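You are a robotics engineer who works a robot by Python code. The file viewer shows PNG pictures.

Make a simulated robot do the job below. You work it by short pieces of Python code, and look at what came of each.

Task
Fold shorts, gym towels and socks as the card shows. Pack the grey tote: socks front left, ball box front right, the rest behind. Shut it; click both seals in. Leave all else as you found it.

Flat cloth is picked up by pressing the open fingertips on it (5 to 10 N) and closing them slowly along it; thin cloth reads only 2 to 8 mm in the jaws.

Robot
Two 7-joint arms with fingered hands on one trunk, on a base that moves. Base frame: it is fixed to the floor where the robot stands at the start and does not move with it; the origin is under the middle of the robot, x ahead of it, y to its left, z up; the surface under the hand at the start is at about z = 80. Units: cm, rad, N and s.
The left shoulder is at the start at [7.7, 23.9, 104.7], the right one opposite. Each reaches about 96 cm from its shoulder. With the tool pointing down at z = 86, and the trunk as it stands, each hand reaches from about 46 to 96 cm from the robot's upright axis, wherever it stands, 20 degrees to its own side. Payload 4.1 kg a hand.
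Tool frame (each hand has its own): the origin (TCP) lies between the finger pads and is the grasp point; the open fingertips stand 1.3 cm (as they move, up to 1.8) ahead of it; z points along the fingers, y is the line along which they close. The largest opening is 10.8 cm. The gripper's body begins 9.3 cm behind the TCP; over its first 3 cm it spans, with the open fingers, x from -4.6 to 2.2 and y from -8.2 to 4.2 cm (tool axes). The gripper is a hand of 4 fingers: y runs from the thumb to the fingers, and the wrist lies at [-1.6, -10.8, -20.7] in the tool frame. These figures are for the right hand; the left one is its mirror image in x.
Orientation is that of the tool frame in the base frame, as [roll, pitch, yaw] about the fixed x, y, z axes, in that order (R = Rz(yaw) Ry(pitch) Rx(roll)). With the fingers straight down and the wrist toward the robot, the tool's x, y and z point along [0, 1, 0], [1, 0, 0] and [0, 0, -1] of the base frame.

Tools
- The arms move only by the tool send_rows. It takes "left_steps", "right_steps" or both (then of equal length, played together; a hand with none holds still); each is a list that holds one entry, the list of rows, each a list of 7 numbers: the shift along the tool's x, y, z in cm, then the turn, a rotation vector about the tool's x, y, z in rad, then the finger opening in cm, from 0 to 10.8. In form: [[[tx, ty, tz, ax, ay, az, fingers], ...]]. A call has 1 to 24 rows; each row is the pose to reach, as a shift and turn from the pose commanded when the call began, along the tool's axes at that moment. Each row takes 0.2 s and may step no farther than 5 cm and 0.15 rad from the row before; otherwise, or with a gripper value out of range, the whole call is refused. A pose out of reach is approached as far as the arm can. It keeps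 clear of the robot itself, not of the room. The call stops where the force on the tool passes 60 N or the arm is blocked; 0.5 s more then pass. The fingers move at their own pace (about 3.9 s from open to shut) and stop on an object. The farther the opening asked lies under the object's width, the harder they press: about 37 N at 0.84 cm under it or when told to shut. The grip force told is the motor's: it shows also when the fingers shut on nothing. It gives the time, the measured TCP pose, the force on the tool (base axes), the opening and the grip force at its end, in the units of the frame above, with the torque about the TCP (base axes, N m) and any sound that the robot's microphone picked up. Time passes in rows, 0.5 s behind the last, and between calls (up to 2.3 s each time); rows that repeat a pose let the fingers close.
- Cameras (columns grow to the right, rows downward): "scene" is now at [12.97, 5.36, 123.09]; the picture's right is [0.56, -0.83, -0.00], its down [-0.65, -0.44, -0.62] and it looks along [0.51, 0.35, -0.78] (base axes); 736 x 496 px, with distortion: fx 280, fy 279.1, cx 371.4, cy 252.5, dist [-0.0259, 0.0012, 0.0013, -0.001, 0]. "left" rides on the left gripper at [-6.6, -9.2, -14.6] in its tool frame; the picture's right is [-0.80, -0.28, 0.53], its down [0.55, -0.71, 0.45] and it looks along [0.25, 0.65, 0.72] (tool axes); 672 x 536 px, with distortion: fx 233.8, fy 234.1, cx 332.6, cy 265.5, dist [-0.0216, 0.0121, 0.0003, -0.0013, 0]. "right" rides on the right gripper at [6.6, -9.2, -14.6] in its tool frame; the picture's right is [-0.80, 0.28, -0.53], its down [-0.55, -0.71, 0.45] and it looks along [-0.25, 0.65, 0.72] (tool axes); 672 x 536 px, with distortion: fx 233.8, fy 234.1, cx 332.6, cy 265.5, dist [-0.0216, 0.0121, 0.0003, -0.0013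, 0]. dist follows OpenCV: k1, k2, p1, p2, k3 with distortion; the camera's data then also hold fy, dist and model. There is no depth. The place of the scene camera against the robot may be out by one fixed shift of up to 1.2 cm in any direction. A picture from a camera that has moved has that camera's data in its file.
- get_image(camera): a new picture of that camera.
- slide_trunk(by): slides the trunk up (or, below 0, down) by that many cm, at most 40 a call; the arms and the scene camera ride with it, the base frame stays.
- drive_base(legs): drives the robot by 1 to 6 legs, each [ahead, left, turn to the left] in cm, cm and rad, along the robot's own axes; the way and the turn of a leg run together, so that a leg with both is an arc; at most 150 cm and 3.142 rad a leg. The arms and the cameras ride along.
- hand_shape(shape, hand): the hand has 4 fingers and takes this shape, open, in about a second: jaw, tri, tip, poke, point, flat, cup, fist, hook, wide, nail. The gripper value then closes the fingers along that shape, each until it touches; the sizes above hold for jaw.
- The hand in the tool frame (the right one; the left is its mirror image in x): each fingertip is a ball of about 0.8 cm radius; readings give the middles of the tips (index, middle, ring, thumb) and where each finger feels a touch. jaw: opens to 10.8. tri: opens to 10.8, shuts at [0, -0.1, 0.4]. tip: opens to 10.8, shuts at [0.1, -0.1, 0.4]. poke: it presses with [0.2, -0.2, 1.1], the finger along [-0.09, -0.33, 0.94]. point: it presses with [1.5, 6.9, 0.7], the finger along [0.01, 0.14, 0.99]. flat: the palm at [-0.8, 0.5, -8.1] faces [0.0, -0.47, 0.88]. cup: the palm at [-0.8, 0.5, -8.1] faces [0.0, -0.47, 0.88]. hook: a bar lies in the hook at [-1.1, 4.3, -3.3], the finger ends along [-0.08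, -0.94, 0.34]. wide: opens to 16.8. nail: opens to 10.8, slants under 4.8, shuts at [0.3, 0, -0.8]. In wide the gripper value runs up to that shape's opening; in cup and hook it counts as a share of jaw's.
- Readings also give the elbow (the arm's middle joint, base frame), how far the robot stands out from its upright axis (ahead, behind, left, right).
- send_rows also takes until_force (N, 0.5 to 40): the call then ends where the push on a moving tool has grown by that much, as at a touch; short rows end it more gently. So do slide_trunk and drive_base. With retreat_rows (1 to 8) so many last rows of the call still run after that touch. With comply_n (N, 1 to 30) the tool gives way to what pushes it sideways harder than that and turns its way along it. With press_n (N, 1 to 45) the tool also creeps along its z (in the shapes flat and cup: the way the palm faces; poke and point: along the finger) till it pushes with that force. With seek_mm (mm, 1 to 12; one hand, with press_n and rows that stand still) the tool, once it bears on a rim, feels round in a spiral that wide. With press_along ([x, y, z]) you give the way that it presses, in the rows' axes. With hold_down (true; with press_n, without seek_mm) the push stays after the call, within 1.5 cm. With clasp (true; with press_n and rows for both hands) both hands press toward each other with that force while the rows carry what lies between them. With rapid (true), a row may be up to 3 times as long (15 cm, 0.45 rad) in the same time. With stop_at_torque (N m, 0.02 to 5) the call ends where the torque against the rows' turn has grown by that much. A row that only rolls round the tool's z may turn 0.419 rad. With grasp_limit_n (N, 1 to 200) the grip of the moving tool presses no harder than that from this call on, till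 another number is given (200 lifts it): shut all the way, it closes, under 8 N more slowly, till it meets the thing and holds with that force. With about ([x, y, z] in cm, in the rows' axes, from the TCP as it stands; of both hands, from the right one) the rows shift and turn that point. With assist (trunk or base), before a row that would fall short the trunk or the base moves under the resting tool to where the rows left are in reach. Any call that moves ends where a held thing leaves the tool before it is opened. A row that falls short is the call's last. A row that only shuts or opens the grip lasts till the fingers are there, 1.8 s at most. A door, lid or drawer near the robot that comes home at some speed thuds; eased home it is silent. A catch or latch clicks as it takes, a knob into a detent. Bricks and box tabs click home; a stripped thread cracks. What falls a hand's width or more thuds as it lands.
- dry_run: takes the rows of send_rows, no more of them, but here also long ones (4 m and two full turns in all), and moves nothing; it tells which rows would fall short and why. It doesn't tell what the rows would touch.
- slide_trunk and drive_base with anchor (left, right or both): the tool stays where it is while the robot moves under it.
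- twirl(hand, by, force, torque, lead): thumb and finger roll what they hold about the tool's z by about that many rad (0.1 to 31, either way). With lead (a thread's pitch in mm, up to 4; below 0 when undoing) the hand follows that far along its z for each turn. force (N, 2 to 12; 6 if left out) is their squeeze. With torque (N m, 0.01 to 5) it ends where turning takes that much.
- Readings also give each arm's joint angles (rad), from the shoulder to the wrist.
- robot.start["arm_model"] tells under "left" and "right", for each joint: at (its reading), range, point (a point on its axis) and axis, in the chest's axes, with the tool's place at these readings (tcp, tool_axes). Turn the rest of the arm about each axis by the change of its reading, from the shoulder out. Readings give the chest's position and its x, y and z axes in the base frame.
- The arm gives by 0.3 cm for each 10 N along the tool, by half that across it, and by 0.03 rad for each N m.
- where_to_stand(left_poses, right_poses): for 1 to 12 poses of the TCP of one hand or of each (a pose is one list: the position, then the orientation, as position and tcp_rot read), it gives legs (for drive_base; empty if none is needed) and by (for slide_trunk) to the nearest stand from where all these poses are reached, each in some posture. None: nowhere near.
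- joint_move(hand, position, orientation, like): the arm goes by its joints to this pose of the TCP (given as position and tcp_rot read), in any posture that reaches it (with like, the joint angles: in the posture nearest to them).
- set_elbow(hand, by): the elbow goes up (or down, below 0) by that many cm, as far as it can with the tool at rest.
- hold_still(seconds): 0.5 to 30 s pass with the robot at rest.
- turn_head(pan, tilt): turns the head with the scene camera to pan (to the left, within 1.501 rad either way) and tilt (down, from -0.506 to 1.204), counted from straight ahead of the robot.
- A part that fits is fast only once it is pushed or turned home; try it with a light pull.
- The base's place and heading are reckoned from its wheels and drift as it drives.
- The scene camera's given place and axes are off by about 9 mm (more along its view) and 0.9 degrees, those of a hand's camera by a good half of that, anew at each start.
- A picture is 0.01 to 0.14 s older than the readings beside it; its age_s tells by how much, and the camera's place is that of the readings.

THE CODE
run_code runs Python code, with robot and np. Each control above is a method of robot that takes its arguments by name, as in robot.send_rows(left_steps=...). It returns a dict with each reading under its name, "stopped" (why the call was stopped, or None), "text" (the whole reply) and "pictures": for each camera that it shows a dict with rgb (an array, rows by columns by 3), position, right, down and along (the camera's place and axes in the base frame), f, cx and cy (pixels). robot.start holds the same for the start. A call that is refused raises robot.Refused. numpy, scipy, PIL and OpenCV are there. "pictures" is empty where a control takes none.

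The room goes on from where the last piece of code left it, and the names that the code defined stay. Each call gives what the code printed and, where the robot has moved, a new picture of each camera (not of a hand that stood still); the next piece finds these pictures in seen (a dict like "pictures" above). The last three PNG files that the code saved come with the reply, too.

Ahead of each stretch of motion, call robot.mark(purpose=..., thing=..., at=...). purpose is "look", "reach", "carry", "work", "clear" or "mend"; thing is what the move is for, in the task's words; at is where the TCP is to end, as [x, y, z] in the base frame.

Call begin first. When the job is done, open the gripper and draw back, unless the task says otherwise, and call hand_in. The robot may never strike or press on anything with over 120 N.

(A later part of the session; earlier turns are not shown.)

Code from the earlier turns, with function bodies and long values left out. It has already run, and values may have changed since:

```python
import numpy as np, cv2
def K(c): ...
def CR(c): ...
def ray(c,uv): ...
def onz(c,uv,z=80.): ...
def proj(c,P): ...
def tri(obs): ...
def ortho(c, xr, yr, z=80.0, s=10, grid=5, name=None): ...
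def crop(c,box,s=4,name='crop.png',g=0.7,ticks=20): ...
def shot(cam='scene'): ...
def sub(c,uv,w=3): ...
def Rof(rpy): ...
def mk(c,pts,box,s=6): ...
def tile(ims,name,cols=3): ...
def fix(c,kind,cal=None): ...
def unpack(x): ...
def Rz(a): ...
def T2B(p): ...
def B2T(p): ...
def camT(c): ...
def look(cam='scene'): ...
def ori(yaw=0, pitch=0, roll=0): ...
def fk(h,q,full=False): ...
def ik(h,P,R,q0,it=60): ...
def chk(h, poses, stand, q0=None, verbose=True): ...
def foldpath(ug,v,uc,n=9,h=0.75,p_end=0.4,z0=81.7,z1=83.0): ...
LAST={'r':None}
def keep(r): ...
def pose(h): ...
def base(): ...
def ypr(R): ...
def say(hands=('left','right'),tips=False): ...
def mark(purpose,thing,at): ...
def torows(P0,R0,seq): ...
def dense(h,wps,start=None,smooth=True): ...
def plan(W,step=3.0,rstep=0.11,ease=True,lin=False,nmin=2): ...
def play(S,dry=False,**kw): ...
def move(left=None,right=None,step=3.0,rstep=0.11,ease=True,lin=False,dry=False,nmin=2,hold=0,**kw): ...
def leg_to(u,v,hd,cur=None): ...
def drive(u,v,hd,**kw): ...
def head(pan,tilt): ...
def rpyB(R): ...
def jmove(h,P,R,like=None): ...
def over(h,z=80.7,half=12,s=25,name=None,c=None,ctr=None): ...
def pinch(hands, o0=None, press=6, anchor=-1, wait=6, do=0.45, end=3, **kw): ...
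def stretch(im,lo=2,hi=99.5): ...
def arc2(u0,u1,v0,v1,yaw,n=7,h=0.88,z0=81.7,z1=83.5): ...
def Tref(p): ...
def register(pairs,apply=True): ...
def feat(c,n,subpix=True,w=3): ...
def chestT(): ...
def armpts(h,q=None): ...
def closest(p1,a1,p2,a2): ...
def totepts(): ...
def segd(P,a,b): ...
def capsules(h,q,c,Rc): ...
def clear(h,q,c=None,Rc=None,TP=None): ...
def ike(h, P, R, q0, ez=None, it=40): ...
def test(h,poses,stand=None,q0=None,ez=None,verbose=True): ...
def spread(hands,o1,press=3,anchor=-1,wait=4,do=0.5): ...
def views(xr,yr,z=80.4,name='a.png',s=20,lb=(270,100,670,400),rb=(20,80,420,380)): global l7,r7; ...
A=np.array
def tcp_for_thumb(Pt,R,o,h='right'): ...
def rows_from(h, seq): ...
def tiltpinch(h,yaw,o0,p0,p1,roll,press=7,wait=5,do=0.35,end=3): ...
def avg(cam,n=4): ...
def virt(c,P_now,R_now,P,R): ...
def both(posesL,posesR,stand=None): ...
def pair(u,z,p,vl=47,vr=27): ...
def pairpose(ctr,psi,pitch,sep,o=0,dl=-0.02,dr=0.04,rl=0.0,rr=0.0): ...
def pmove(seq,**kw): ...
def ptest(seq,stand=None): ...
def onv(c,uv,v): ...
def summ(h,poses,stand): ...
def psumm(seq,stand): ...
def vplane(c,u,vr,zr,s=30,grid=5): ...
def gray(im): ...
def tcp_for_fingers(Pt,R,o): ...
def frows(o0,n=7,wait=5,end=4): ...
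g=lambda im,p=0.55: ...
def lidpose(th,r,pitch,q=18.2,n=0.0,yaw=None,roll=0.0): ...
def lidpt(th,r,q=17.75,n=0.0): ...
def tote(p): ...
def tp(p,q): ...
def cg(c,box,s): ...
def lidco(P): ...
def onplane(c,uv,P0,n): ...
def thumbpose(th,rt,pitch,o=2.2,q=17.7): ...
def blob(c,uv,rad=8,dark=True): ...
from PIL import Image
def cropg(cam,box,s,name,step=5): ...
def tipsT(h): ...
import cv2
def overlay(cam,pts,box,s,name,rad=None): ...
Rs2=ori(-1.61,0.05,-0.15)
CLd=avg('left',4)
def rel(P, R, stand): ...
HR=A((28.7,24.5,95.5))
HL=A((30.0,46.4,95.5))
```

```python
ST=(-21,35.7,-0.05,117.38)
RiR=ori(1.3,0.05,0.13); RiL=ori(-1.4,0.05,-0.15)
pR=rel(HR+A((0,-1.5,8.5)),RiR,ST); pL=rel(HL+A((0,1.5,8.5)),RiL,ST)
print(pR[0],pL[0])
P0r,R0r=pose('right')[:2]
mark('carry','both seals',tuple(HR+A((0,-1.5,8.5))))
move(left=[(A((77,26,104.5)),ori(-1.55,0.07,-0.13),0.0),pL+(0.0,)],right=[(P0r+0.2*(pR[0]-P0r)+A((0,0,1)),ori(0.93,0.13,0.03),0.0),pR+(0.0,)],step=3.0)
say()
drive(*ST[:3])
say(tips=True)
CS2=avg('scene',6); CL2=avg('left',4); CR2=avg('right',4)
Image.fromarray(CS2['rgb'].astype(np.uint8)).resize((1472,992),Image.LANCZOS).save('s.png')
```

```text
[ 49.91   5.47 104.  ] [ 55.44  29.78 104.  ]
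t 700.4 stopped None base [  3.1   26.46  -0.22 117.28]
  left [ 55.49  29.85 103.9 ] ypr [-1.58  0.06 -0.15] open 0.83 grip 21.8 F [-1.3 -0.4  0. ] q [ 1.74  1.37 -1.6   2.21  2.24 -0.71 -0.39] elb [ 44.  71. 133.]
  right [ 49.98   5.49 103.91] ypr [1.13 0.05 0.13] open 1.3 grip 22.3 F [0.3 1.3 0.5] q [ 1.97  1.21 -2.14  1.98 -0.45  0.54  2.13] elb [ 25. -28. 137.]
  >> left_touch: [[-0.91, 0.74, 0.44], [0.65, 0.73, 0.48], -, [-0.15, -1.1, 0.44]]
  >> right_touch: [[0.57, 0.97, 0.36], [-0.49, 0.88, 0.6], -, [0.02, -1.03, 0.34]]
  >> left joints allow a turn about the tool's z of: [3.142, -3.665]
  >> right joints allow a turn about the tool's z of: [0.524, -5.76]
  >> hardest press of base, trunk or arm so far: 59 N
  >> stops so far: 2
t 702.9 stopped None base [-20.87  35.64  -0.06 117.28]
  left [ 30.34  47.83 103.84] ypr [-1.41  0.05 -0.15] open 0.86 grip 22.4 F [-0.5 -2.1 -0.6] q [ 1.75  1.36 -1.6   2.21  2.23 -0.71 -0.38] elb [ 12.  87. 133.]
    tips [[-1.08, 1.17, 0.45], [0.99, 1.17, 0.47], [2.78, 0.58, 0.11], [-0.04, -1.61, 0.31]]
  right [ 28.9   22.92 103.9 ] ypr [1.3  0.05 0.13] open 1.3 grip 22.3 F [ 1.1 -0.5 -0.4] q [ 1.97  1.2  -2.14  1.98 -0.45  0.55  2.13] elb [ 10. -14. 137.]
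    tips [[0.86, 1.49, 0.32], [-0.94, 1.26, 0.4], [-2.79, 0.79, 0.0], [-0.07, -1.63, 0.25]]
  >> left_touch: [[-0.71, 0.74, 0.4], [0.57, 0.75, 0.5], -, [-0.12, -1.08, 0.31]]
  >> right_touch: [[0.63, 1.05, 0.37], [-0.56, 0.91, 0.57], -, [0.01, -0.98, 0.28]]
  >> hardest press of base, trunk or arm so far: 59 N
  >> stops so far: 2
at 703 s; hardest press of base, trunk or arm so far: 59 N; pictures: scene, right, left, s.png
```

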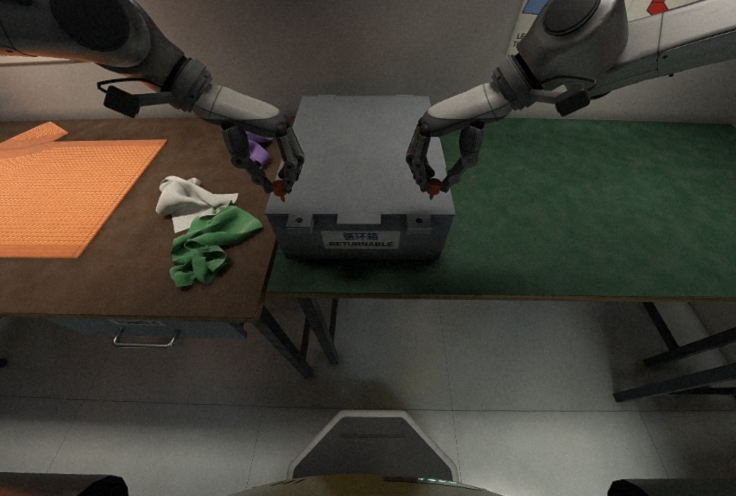

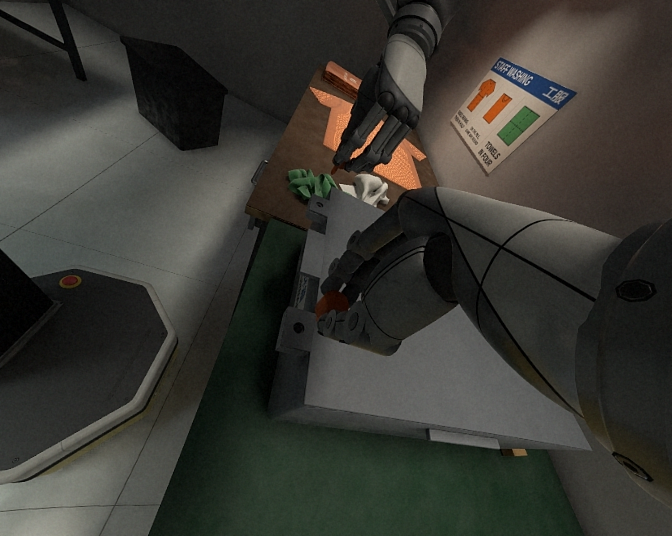

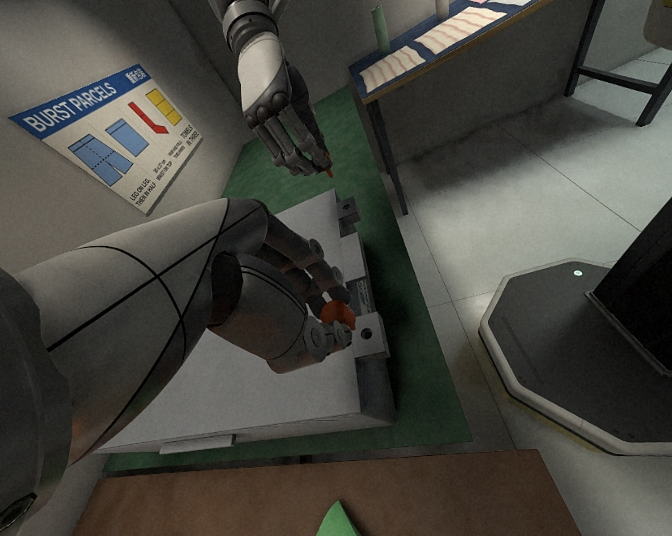

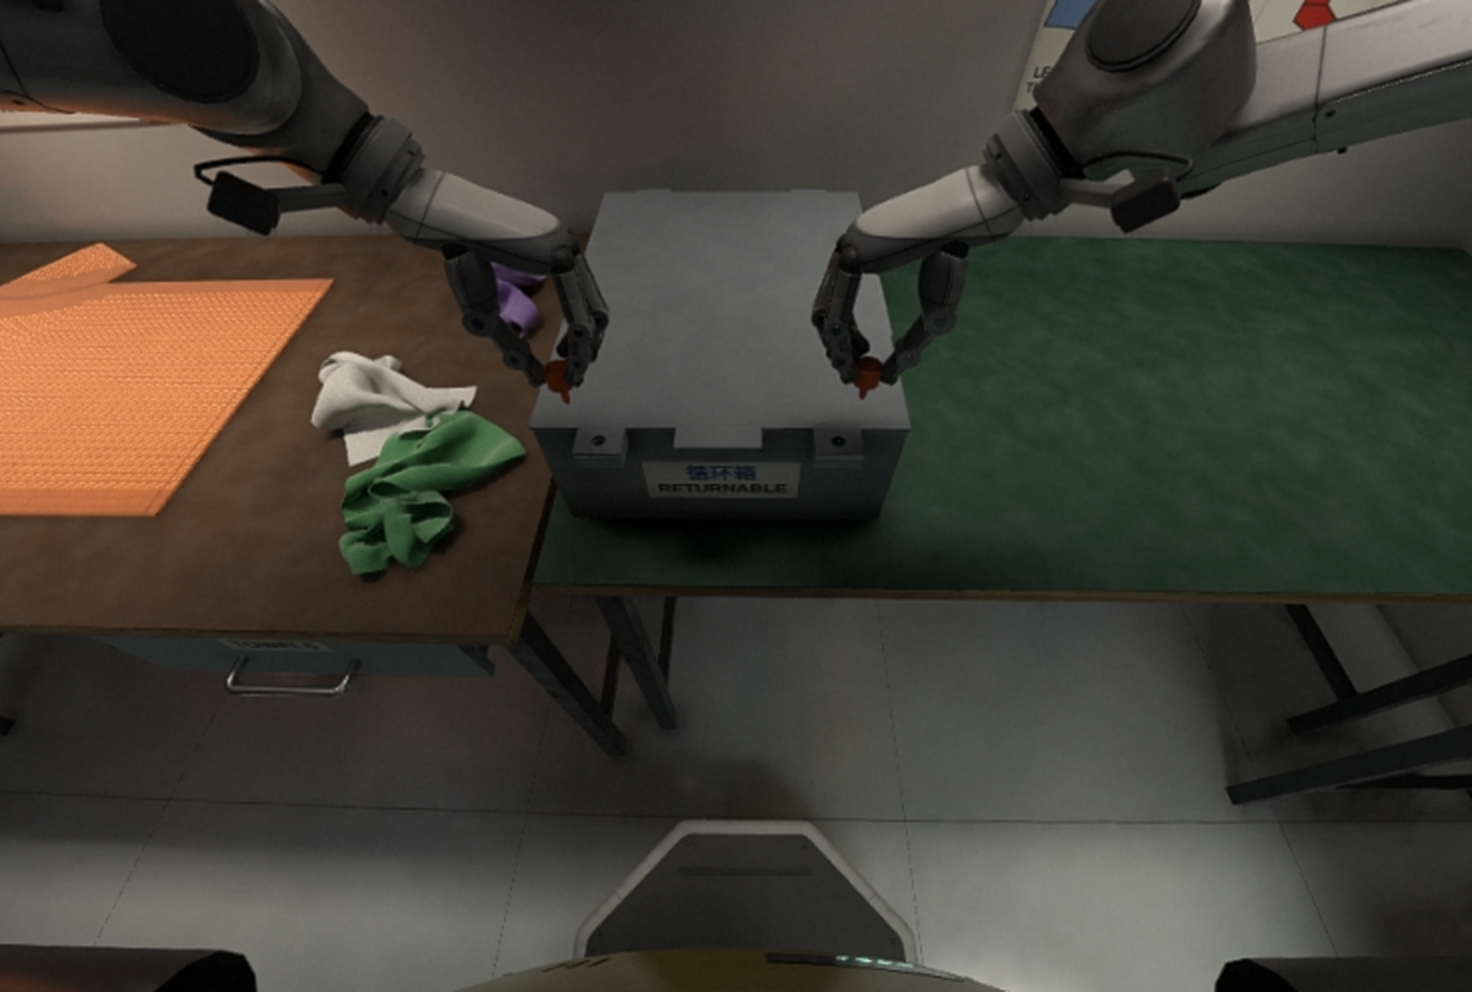

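```python
def cr2(cam,box,s,gam=0.6):
    x0,y0,x1,y1=box
    im=cam['rgb'][y0:y1,x0:x1].astype(float)
    lo,hi=np.percentile(im,0.5),np.percentile(im,99.7)
    im=np.clip((im-lo)/(hi-lo),0,1)**gam
    im=np.ascontiguousarray(cv2.resize((255*im).astype(np.uint8),None,fx=s,fy=s,interpolation=cv2.INTER_CUBIC))
    for x in range((x0+4)//5*5,x1,5):
        X=int((x-x0+0.5)*s); cv2.line(im,(X,0),(X,8),(255,255,255),1)
        if x%10==0: cv2.putText(im,str(x),(X-14,22),0,0.45,(255,255,0),1)
    for y in range((y0+4)//5*5,y1,5):
        Y=int((y-y0+0.5)*s); cv2.line(im,(0,Y),(8,Y),(255,255,255),1)
        if y%10==0: cv2.putText(im,str(y),(10,Y+5),0,0.45,(255,255,0),1)
    return im
def hs(ims,name): 
    H=max(i.shape[0] for i in ims)
    Image.fromarray(np.hstack([np.pad(i,((0,H-i.shape[0]),(0,6),(0,0))) for i in ims])).save(name)
hs([cr2(CS2,(265,172,320,232),15),cr2(CS2,(400,172,455,232),15)],'a.png')
hs([cr2(CR2,(305,150,360,215),15),cr2(CL2,(310,150,365,220),15)],'b.png')
hs([cr2(CL2,(315,290,390,360),12),cr2(CR2,(278,280,353,355),12)],'c.png')
```

```text
at 703 s; hardest press of base, trunk or arm so far: 59 N; pictures: a.png, b.png, c.png
```

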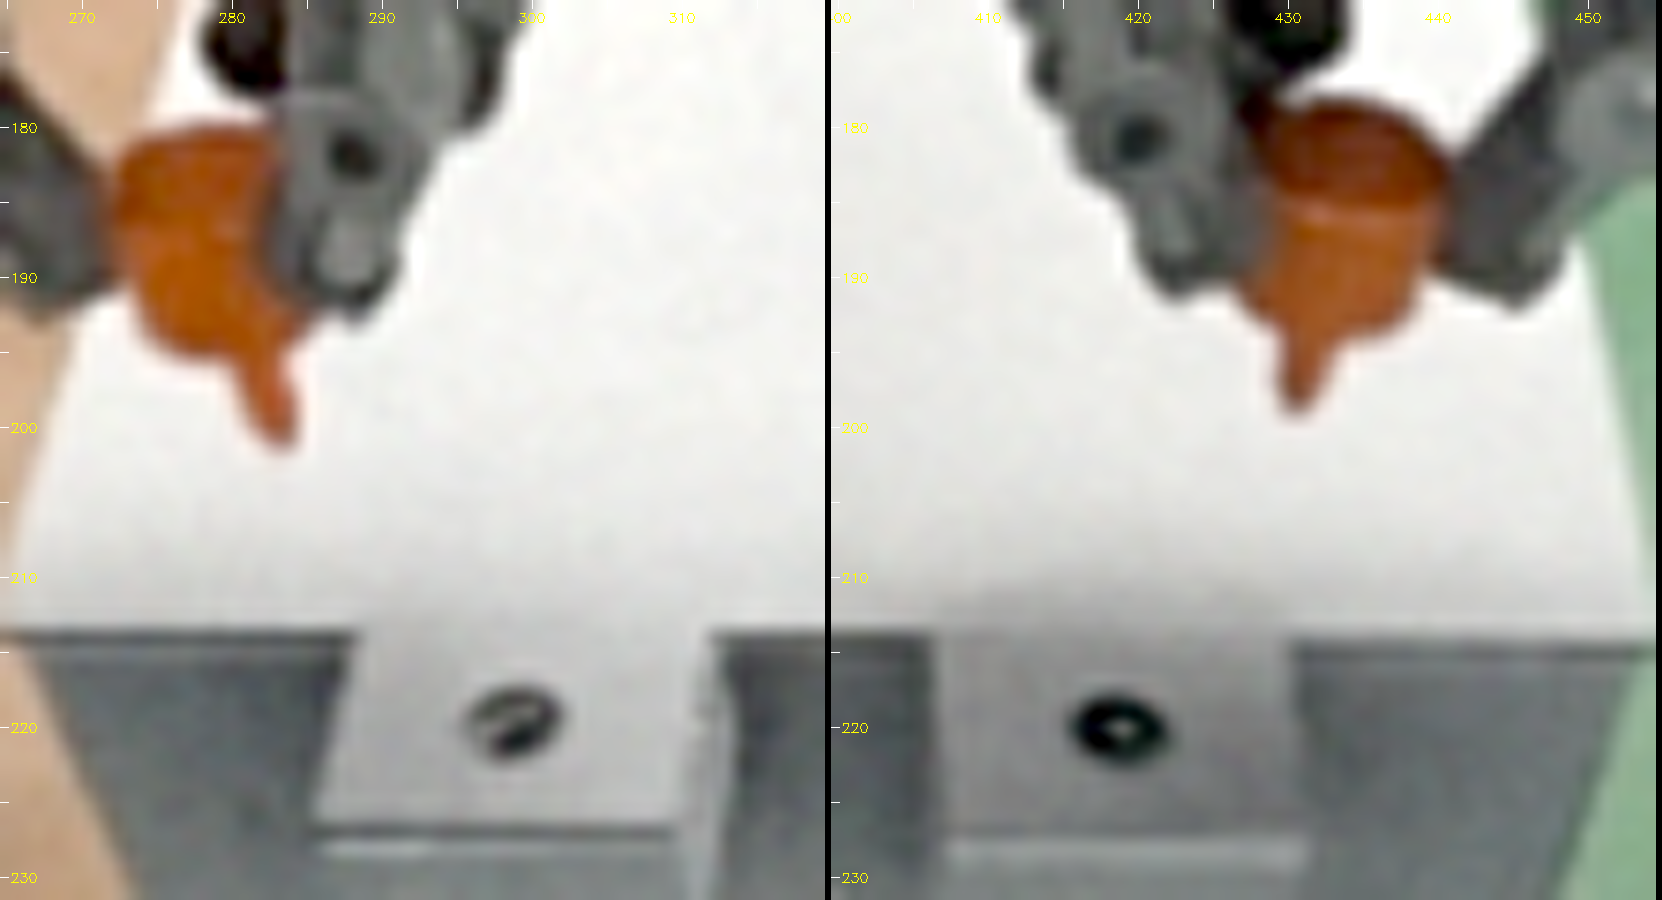

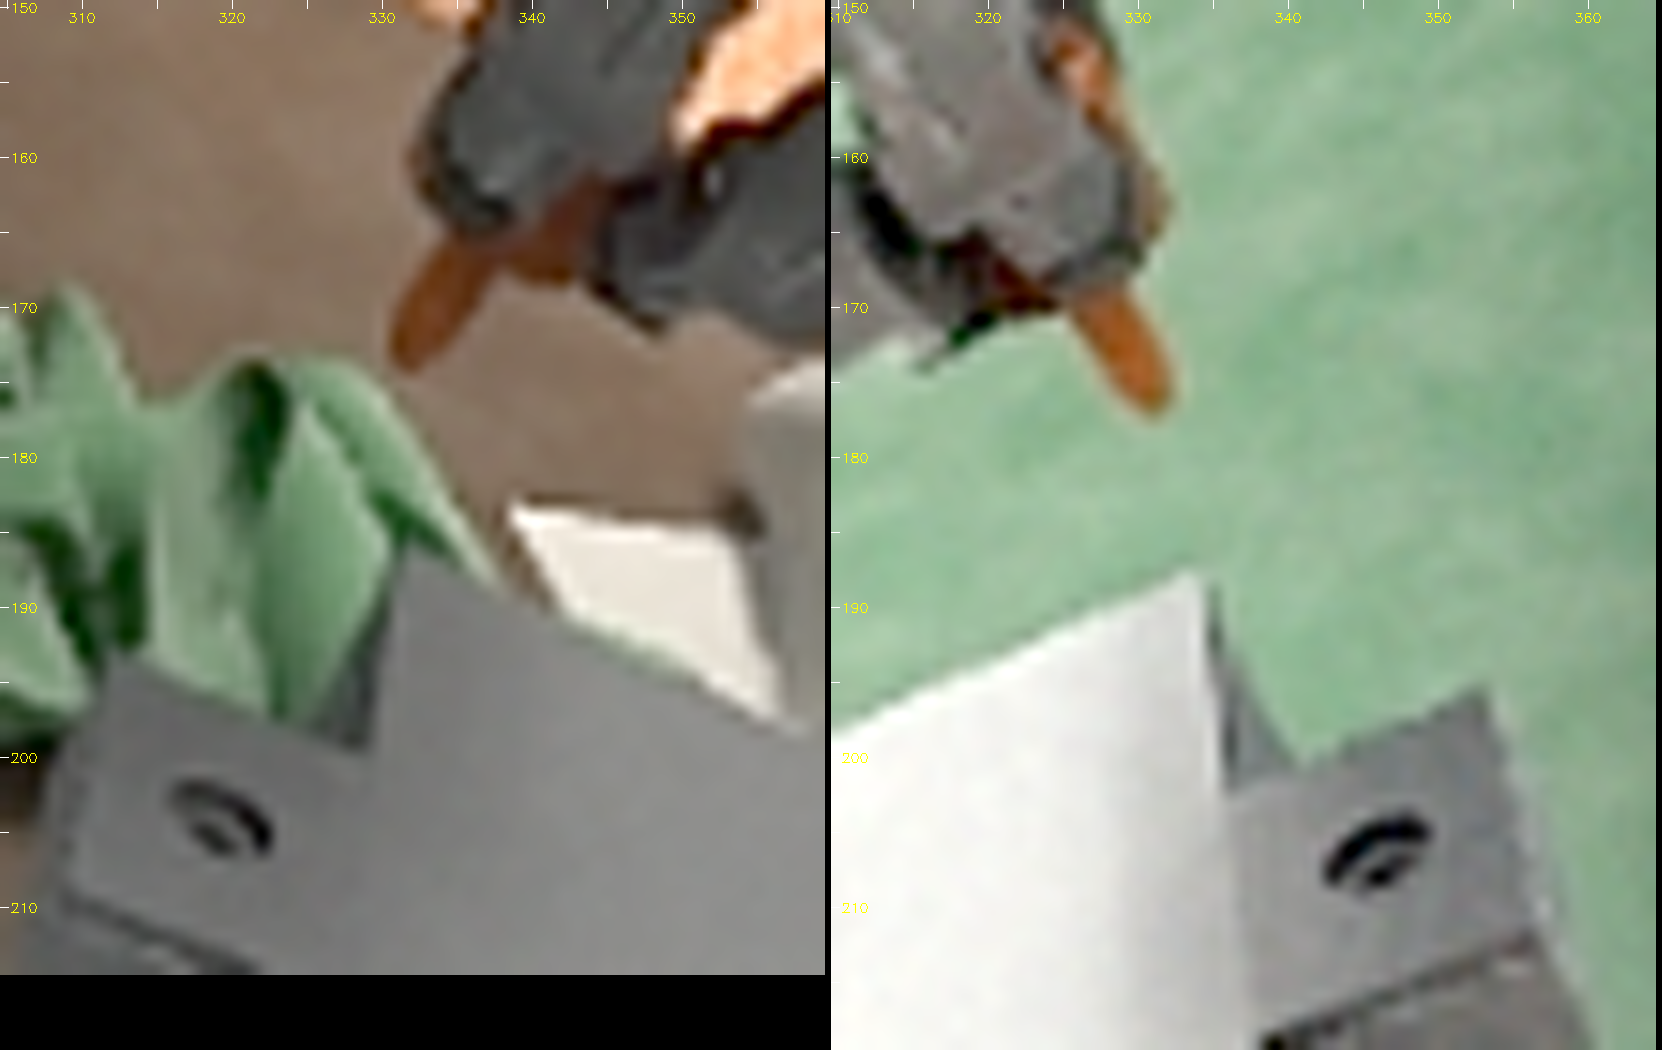

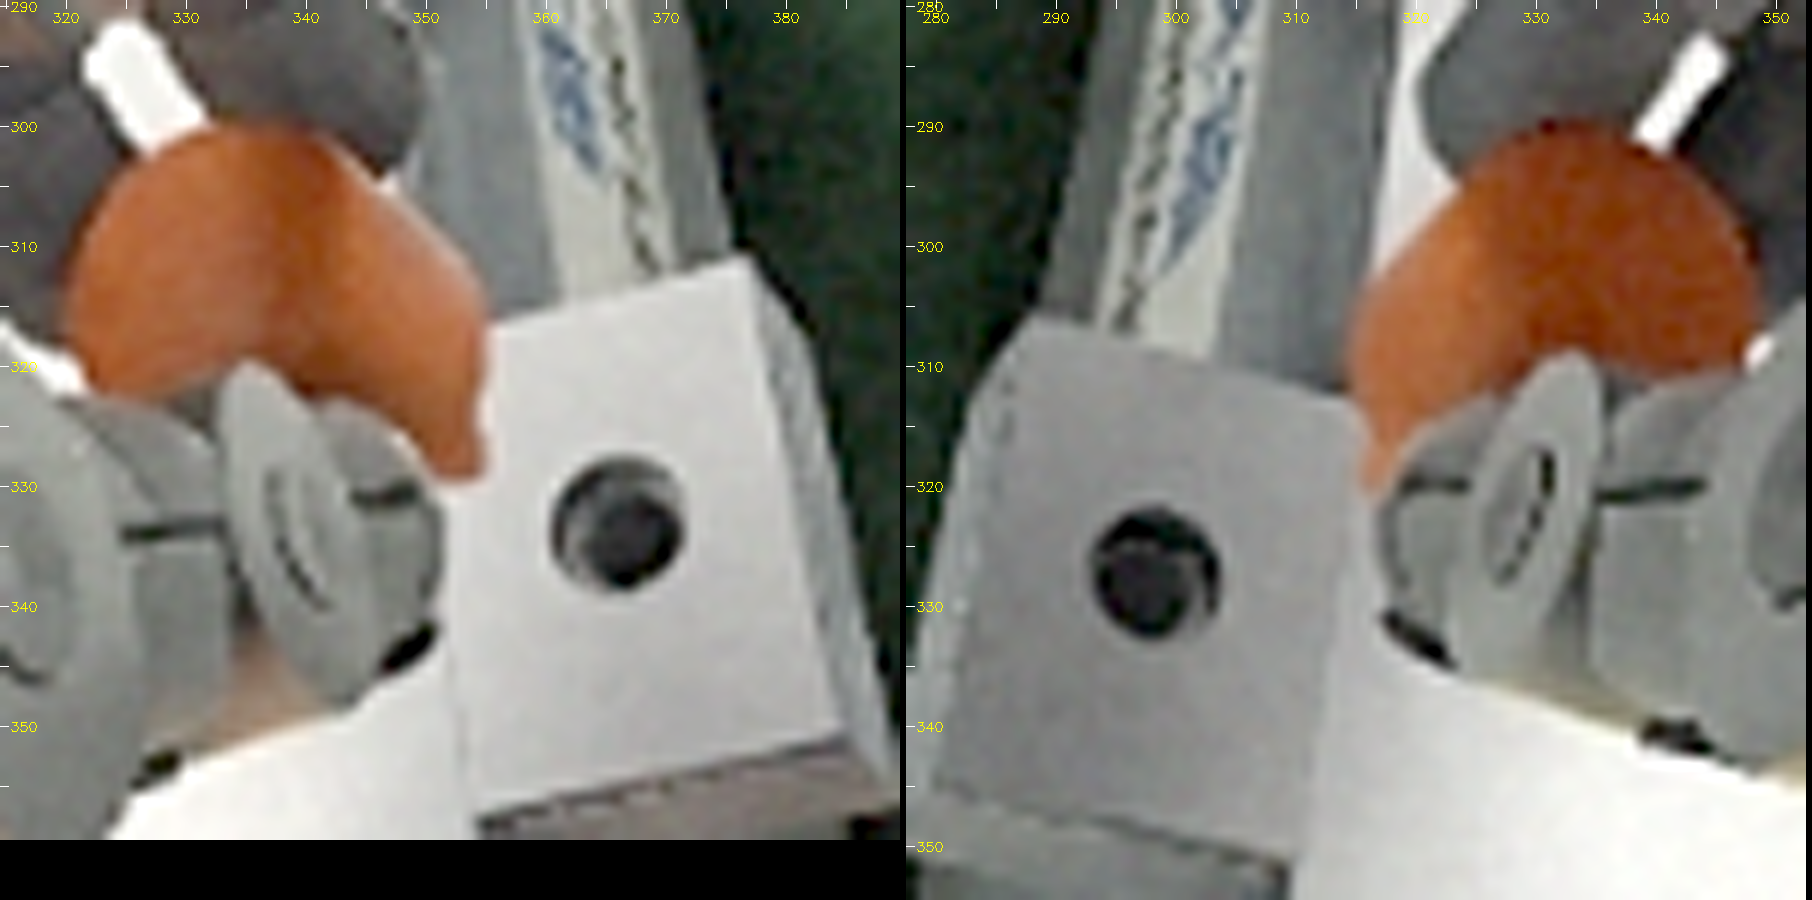

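```python
np.set_printoptions(precision=2,suppress=True)
tl=tri([(CS2,(283.2,200.3)),(CR2,(331.8,173.2)),(CL2,(352.3,328.3))]); hl=tri([(CS2,(298.9,219.8)),(CR2,(319.2,204.1)),(CL2,(366,333.2))])
tr=tri([(CS2,(430.6,198.2)),(CL2,(330.9,176.2)),(CR2,(317.3,319.3))]); hr=tri([(CS2,(418.7,220.1)),(CL2,(346,206.5)),(CR2,(298.3,327.4))])
print('L tip',tl,'hole',hl); print('R tip',tr,'hole',hr)
topl=tri([(CS2,(277.7,183.0)),(CL2,(332.7,313))]); topr=tri([(CS2,(434.2,181.9)),(CR2,(336.3,302))])
print(topl,topr)
for nm,a,b in (('L',[(CS2,(283.2,200.3)),(CL2,(352.3,328.3))],topl[0]),('R',[(CS2,(430.6,198.2)),(CR2,(317.3,319.3))],topr[0])):
    t=tri(a)[0]; d=t-b; print(nm,t,d,d/np.linalg.norm(d))
for h,t in (('left',tl[0]),('right',tr[0])):
    P_,R_=pose(h)[:2]; print(h,'tip in tool',R_.T@(t-P_))
print('pairs L',tri([(CS2,(298.9,219.8)),(CR2,(319.2,204.1))])[0]-tri([(CS2,(283.2,200.3)),(CR2,(331.8,173.2))])[0], tri([(CS2,(298.9,219.8)),(CL2,(366,333.2))])[0]-tri([(CS2,(283.2,200.3)),(CL2,(352.3,328.3))])[0], hl[0]-tl[0])
print('pairs R',tri([(CS2,(418.7,220.1)),(CL2,(346,206.5))])[0]-tri([(CS2,(430.6,198.2)),(CL2,(330.9,176.2))])[0], tri([(CS2,(418.7,220.1)),(CR2,(298.3,327.4))])[0]-tri([(CS2,(430.6,198.2)),(CR2,(317.3,319.3))])[0], hr[0]-tr[0])
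```

```text
L tip (array([ 30.02,  47.77, 100.47]), [0.030244658489563828, 0.08729073327429744, 0.10825019910274575]) hole (array([30.16, 46.25, 95.32]), [0.03755987934677823, 0.09621353528224891, 0.12523430655313264])
R tip (array([ 28.86,  23.02, 100.71]), [0.08825989808015225, 0.11227311863881717, 0.09654975222487278]) hole (array([28.79, 24.33, 95.38]), [0.06122544569276017, 0.09356014446518995, 0.07281224588893638])
(array([ 30.39,  47.78, 103.9 ]), [0.013758034215474871, 0.013758034215492054]) (array([ 28.82,  22.99, 104.28]), [0.06763053038815107, 0.06763053038815335])
L [ 30.11  47.76 100.41] [-0.28 -0.02 -3.5 ] [-0.08 -0.01 -1.  ]
R [ 28.71  23.01 100.83] [-0.11  0.02 -3.45] [-0.03  0.   -1.  ]
left tip in tool [ 0.18 -0.17  3.37]
right tip in tool [-0.35 -0.06  3.17]
pairs L [ 0.13 -1.52 -5.14] [ 0.15 -1.52 -5.18] [ 0.14 -1.52 -5.15]
pairs R [-0.1   1.34 -5.32] [-0.03  1.31 -5.37] [-0.07  1.3  -5.33]
at 703 s; hardest press of base, trunk or arm so far: 59 N; pictures: none, as the robot has not moved
```

```python
TIP={'left':pose('left')[1].T@(tl[0]-pose('left')[0]),'right':pose('right')[1].T@(tr[0]-pose('right')[0])}
HOLE={'left':hl[0].copy(),'right':hr[0].copy()}
RI={'left':ori(-1.4,0.05,-0.085),'right':ori(1.3,0.05,0.10)}
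def tgt(h,dz): return HOLE[h]+A((0,0,dz))-RI[h]@TIP[h]
print(tgt('left',0.7),tgt('right',0.7))
mark('carry','both seals',tuple(tgt('left',0.7)))
move(left=[(tgt('left',2.2),RI['left'],0.0),(tgt('left',0.7),RI['left'],0.0)],right=[(tgt('right',2.2),RI['right'],0.0),(tgt('right',0.7),RI['right'],0.0)],step=1.0,rstep=0.03)
say(tips=True)
def views3():
    global CS2,CL2,CR2
    CS2=avg('scene',6); CL2=avg('left',4); CR2=avg('right',4)
    def bx(cam,p,w,hh,dy=0):
        uv=np.ravel(proj(cam,p)).astype(int); return (uv[0]-w,uv[1]-hh+dy,uv[0]+w,uv[1]+hh+dy)
    hs([cr2(CS2,bx(CS2,HOLE['left'],25,25,-10),16),cr2(CS2,bx(CS2,HOLE['right'],25,25,-10),16)],'a.png')
    hs([cr2(CR2,bx(CR2,HOLE['left'],25,25,-10),16),cr2(CL2,bx(CL2,HOLE['right'],25,25,-10),16)],'b.png')
    hs([cr2(CL2,bx(CL2,HOLE['left'],35,35,-10),12),cr2(CR2,bx(CR2,HOLE['right'],35,35,-10),12)],'c.png')
views3()
```

```text
[30.27 46.27 99.4 ] [28.73 24.24 99.27]
t 704.8 stopped None base [-20.86  35.63  -0.06 117.28]
  left [30.24 46.3  99.44] ypr [-1.4   0.05 -0.08] open 0.86 grip 22.7 F [-1.  -1.2  0.5] q [ 1.73  1.32 -1.71  2.29  1.97 -0.55 -0.24] elb [ 14.  86. 132.]
    tips [[-1.08, 1.17, 0.45], [0.99, 1.17, 0.47], [2.78, 0.58, 0.11], [-0.04, -1.61, 0.31]]
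  right [28.7  24.3  99.29] ypr [1.3  0.05 0.1 ] open 1.25 grip 21.7 F [0.9 0.4 0.7] q [ 1.89  1.15 -2.15  2.01 -0.49  0.41  2.11] elb [ 12. -13. 135.]
    tips [[0.86, 1.49, 0.32], [-0.94, 1.26, 0.4], [-2.79, 0.79, 0.0], [-0.07, -1.63, 0.25]]
  >> left_touch: [[-0.78, 0.75, 0.38], [0.57, 0.83, 0.53], -, [-0.12, -1.17, 0.33]]
  >> right_touch: [[0.6, 1.04, 0.44], [-0.54, 0.92, 0.58], -, [0.01, -1.02, 0.35]]
  >> left joints allow a turn about the tool's z of: [3.316, 0.0]
  >> right joints allow a turn about the tool's z of: [0.524, -5.76]
  >> hardest press of base, trunk or arm so far: 59 N
  >> stops so far: 2
at 705 s; hardest press of base, trunk or arm so far: 59 N; pictures: scene, right, left, a.png, b.png, c.png
```

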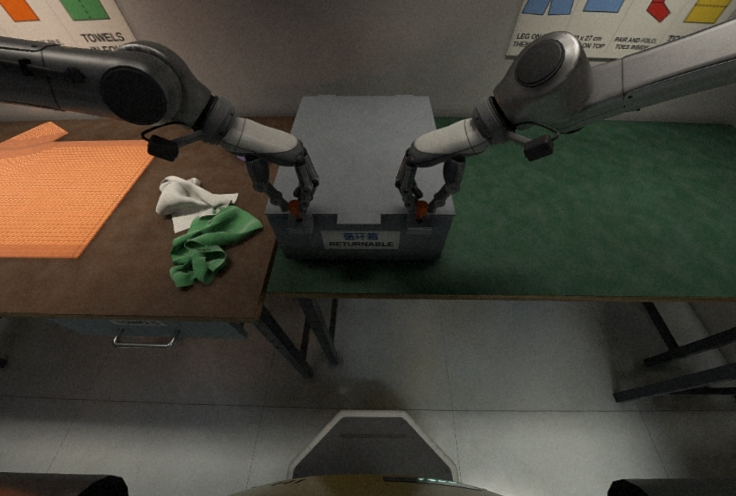

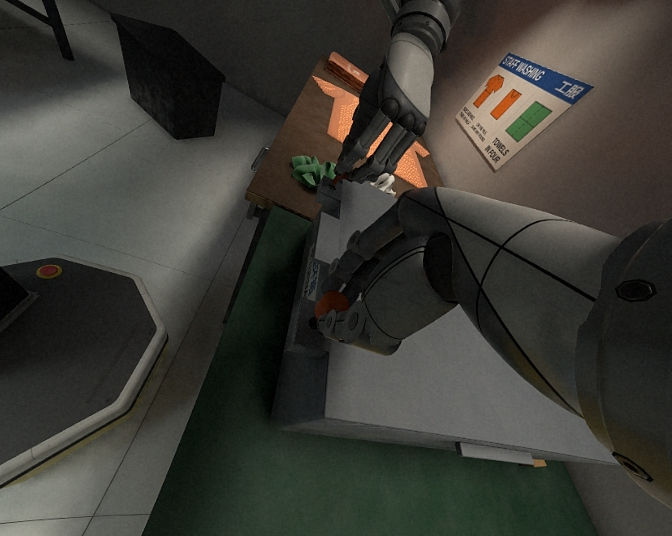

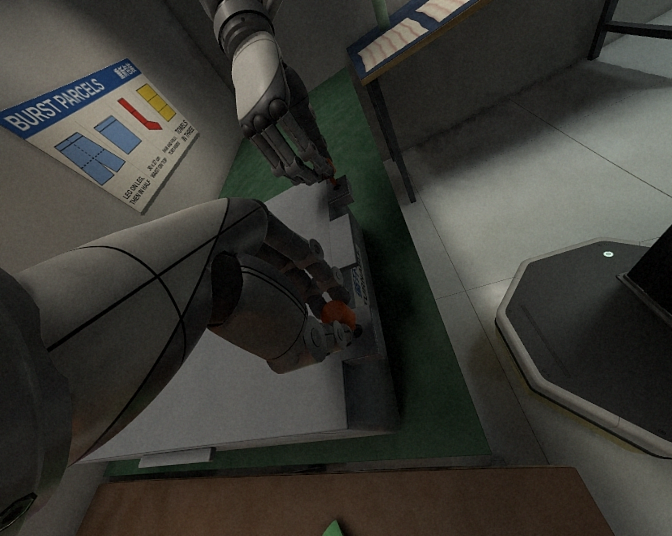

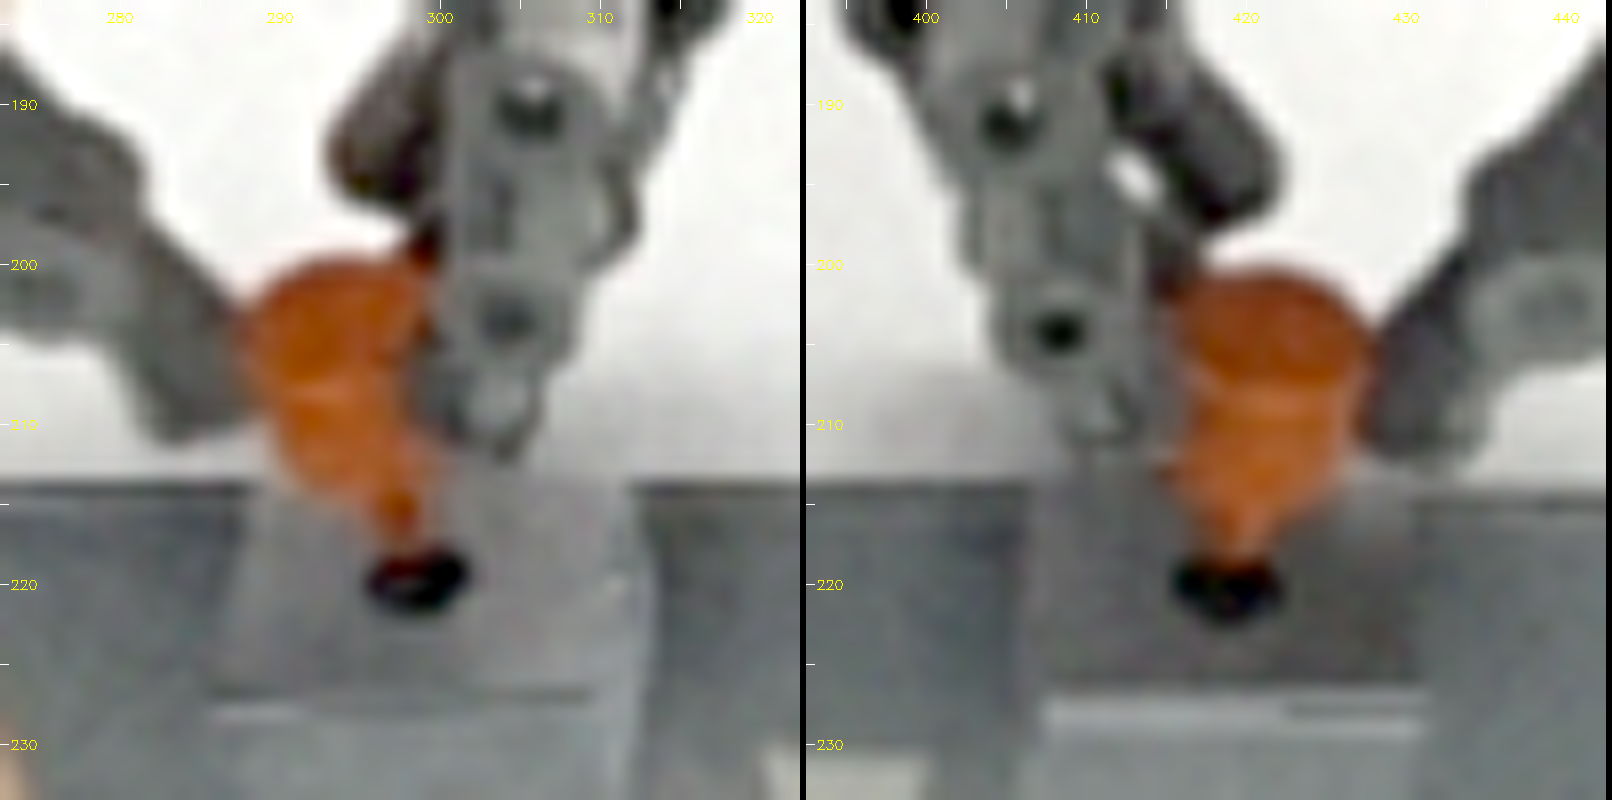

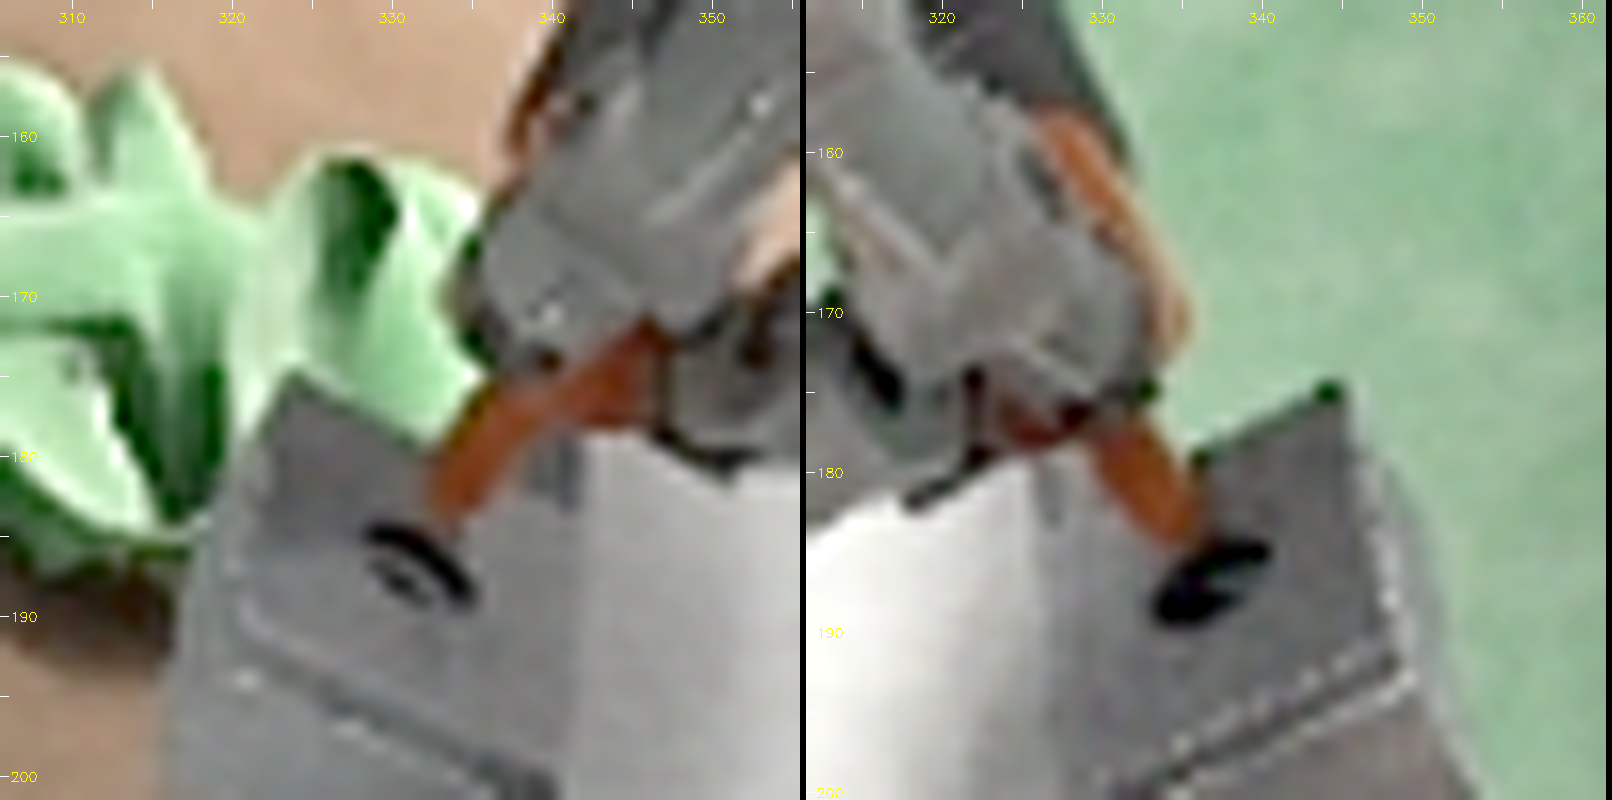

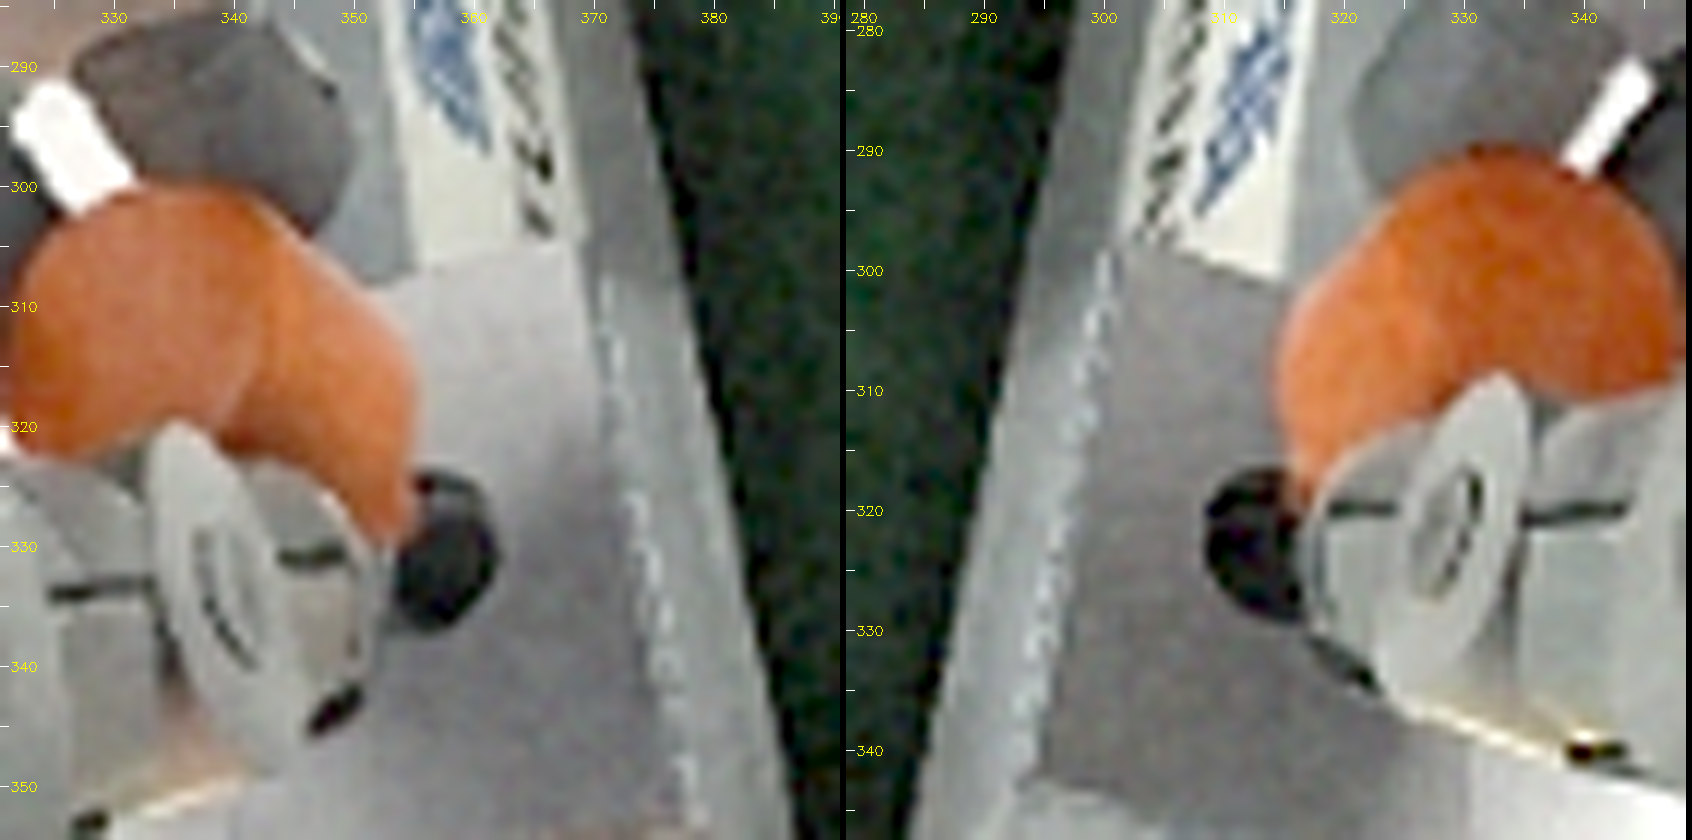

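```python
h='left'
move(left=[(tgt(h,-2.0),RI[h],0.0)],dry=True)
mark('work','left seal',tuple(tgt(h,-1.8)))
move(left=[(tgt(h,-1.9),RI[h],0.0)],step=0.3,until_force=8,ease=False)
say(tips=True)
print('tip dz',pose(h)[0]+pose(h)[1]@TIP[h]-HOLE[h])
views3()
```

```text
every row is in reach
left fingertips at the last pose, as now bent (base frame): [[22.7, 48.8, 96.5], [24.6, 49.5, 96.2], [26.2, 50.7, 96.4], [22.8, 51.8, 96.3]]
STOPPED stopped in row 7 (left hand): the force on the tool changed by as much as was asked; the commanded pose now lies on the row's line, as far along as the tool got
t 706.8 stopped stopped in row 7 (left hand): the force on the tool changed by as much as was asked; the commanded pose now lies on the row's line, as far along as the tool got base [-20.86  35.63  -0.06 117.25]
  left [30.29 46.32 97.95] ypr [-1.4   0.05 -0.08] open 0.86 grip 21.6 F [-1.5 -0.8 -2.3] q [ 1.72  1.3  -1.75  2.29  1.93 -0.52 -0.23] elb [ 14.  85. 131.]
    tips [[-1.08, 1.17, 0.45], [0.99, 1.17, 0.47], [2.78, 0.58, 0.11], [-0.04, -1.61, 0.31]]
  right [28.7  24.29 99.31] ypr [1.3  0.05 0.1 ] open 1.25 grip 21.8 F [1.  0.5 0.6] q [ 1.9   1.15 -2.15  2.01 -0.49  0.41  2.11] elb [ 12. -13. 135.]
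    tips [[0.86, 1.49, 0.32], [-0.94, 1.26, 0.4], [-2.79, 0.79, 0.0], [-0.07, -1.63, 0.25]]
  >> left_touch: [[-0.85, 0.8, 0.34], [0.55, 0.84, 0.46], -, [-0.09, -1.06, 0.3]]
  >> right_touch: [[0.55, 1.01, 0.41], [-0.5, 0.9, 0.57], -, [0.07, -0.99, 0.35]]
  >> left joints allow a turn about the tool's z of: [3.316, 0.0]
  >> hardest press of base, trunk or arm so far: 59 N
  >> stops so far: 2
  >> stopped in row 7 (left hand): the force on the tool changed by as much as was asked; the commanded pose now lies on the row's line, as far along as the tool got
tip dz [ 0.02  0.06 -0.75]
at 707 s; hardest press of base, trunk or arm so far: 59 N; pictures: scene, left, a.png, b.png, c.png
```

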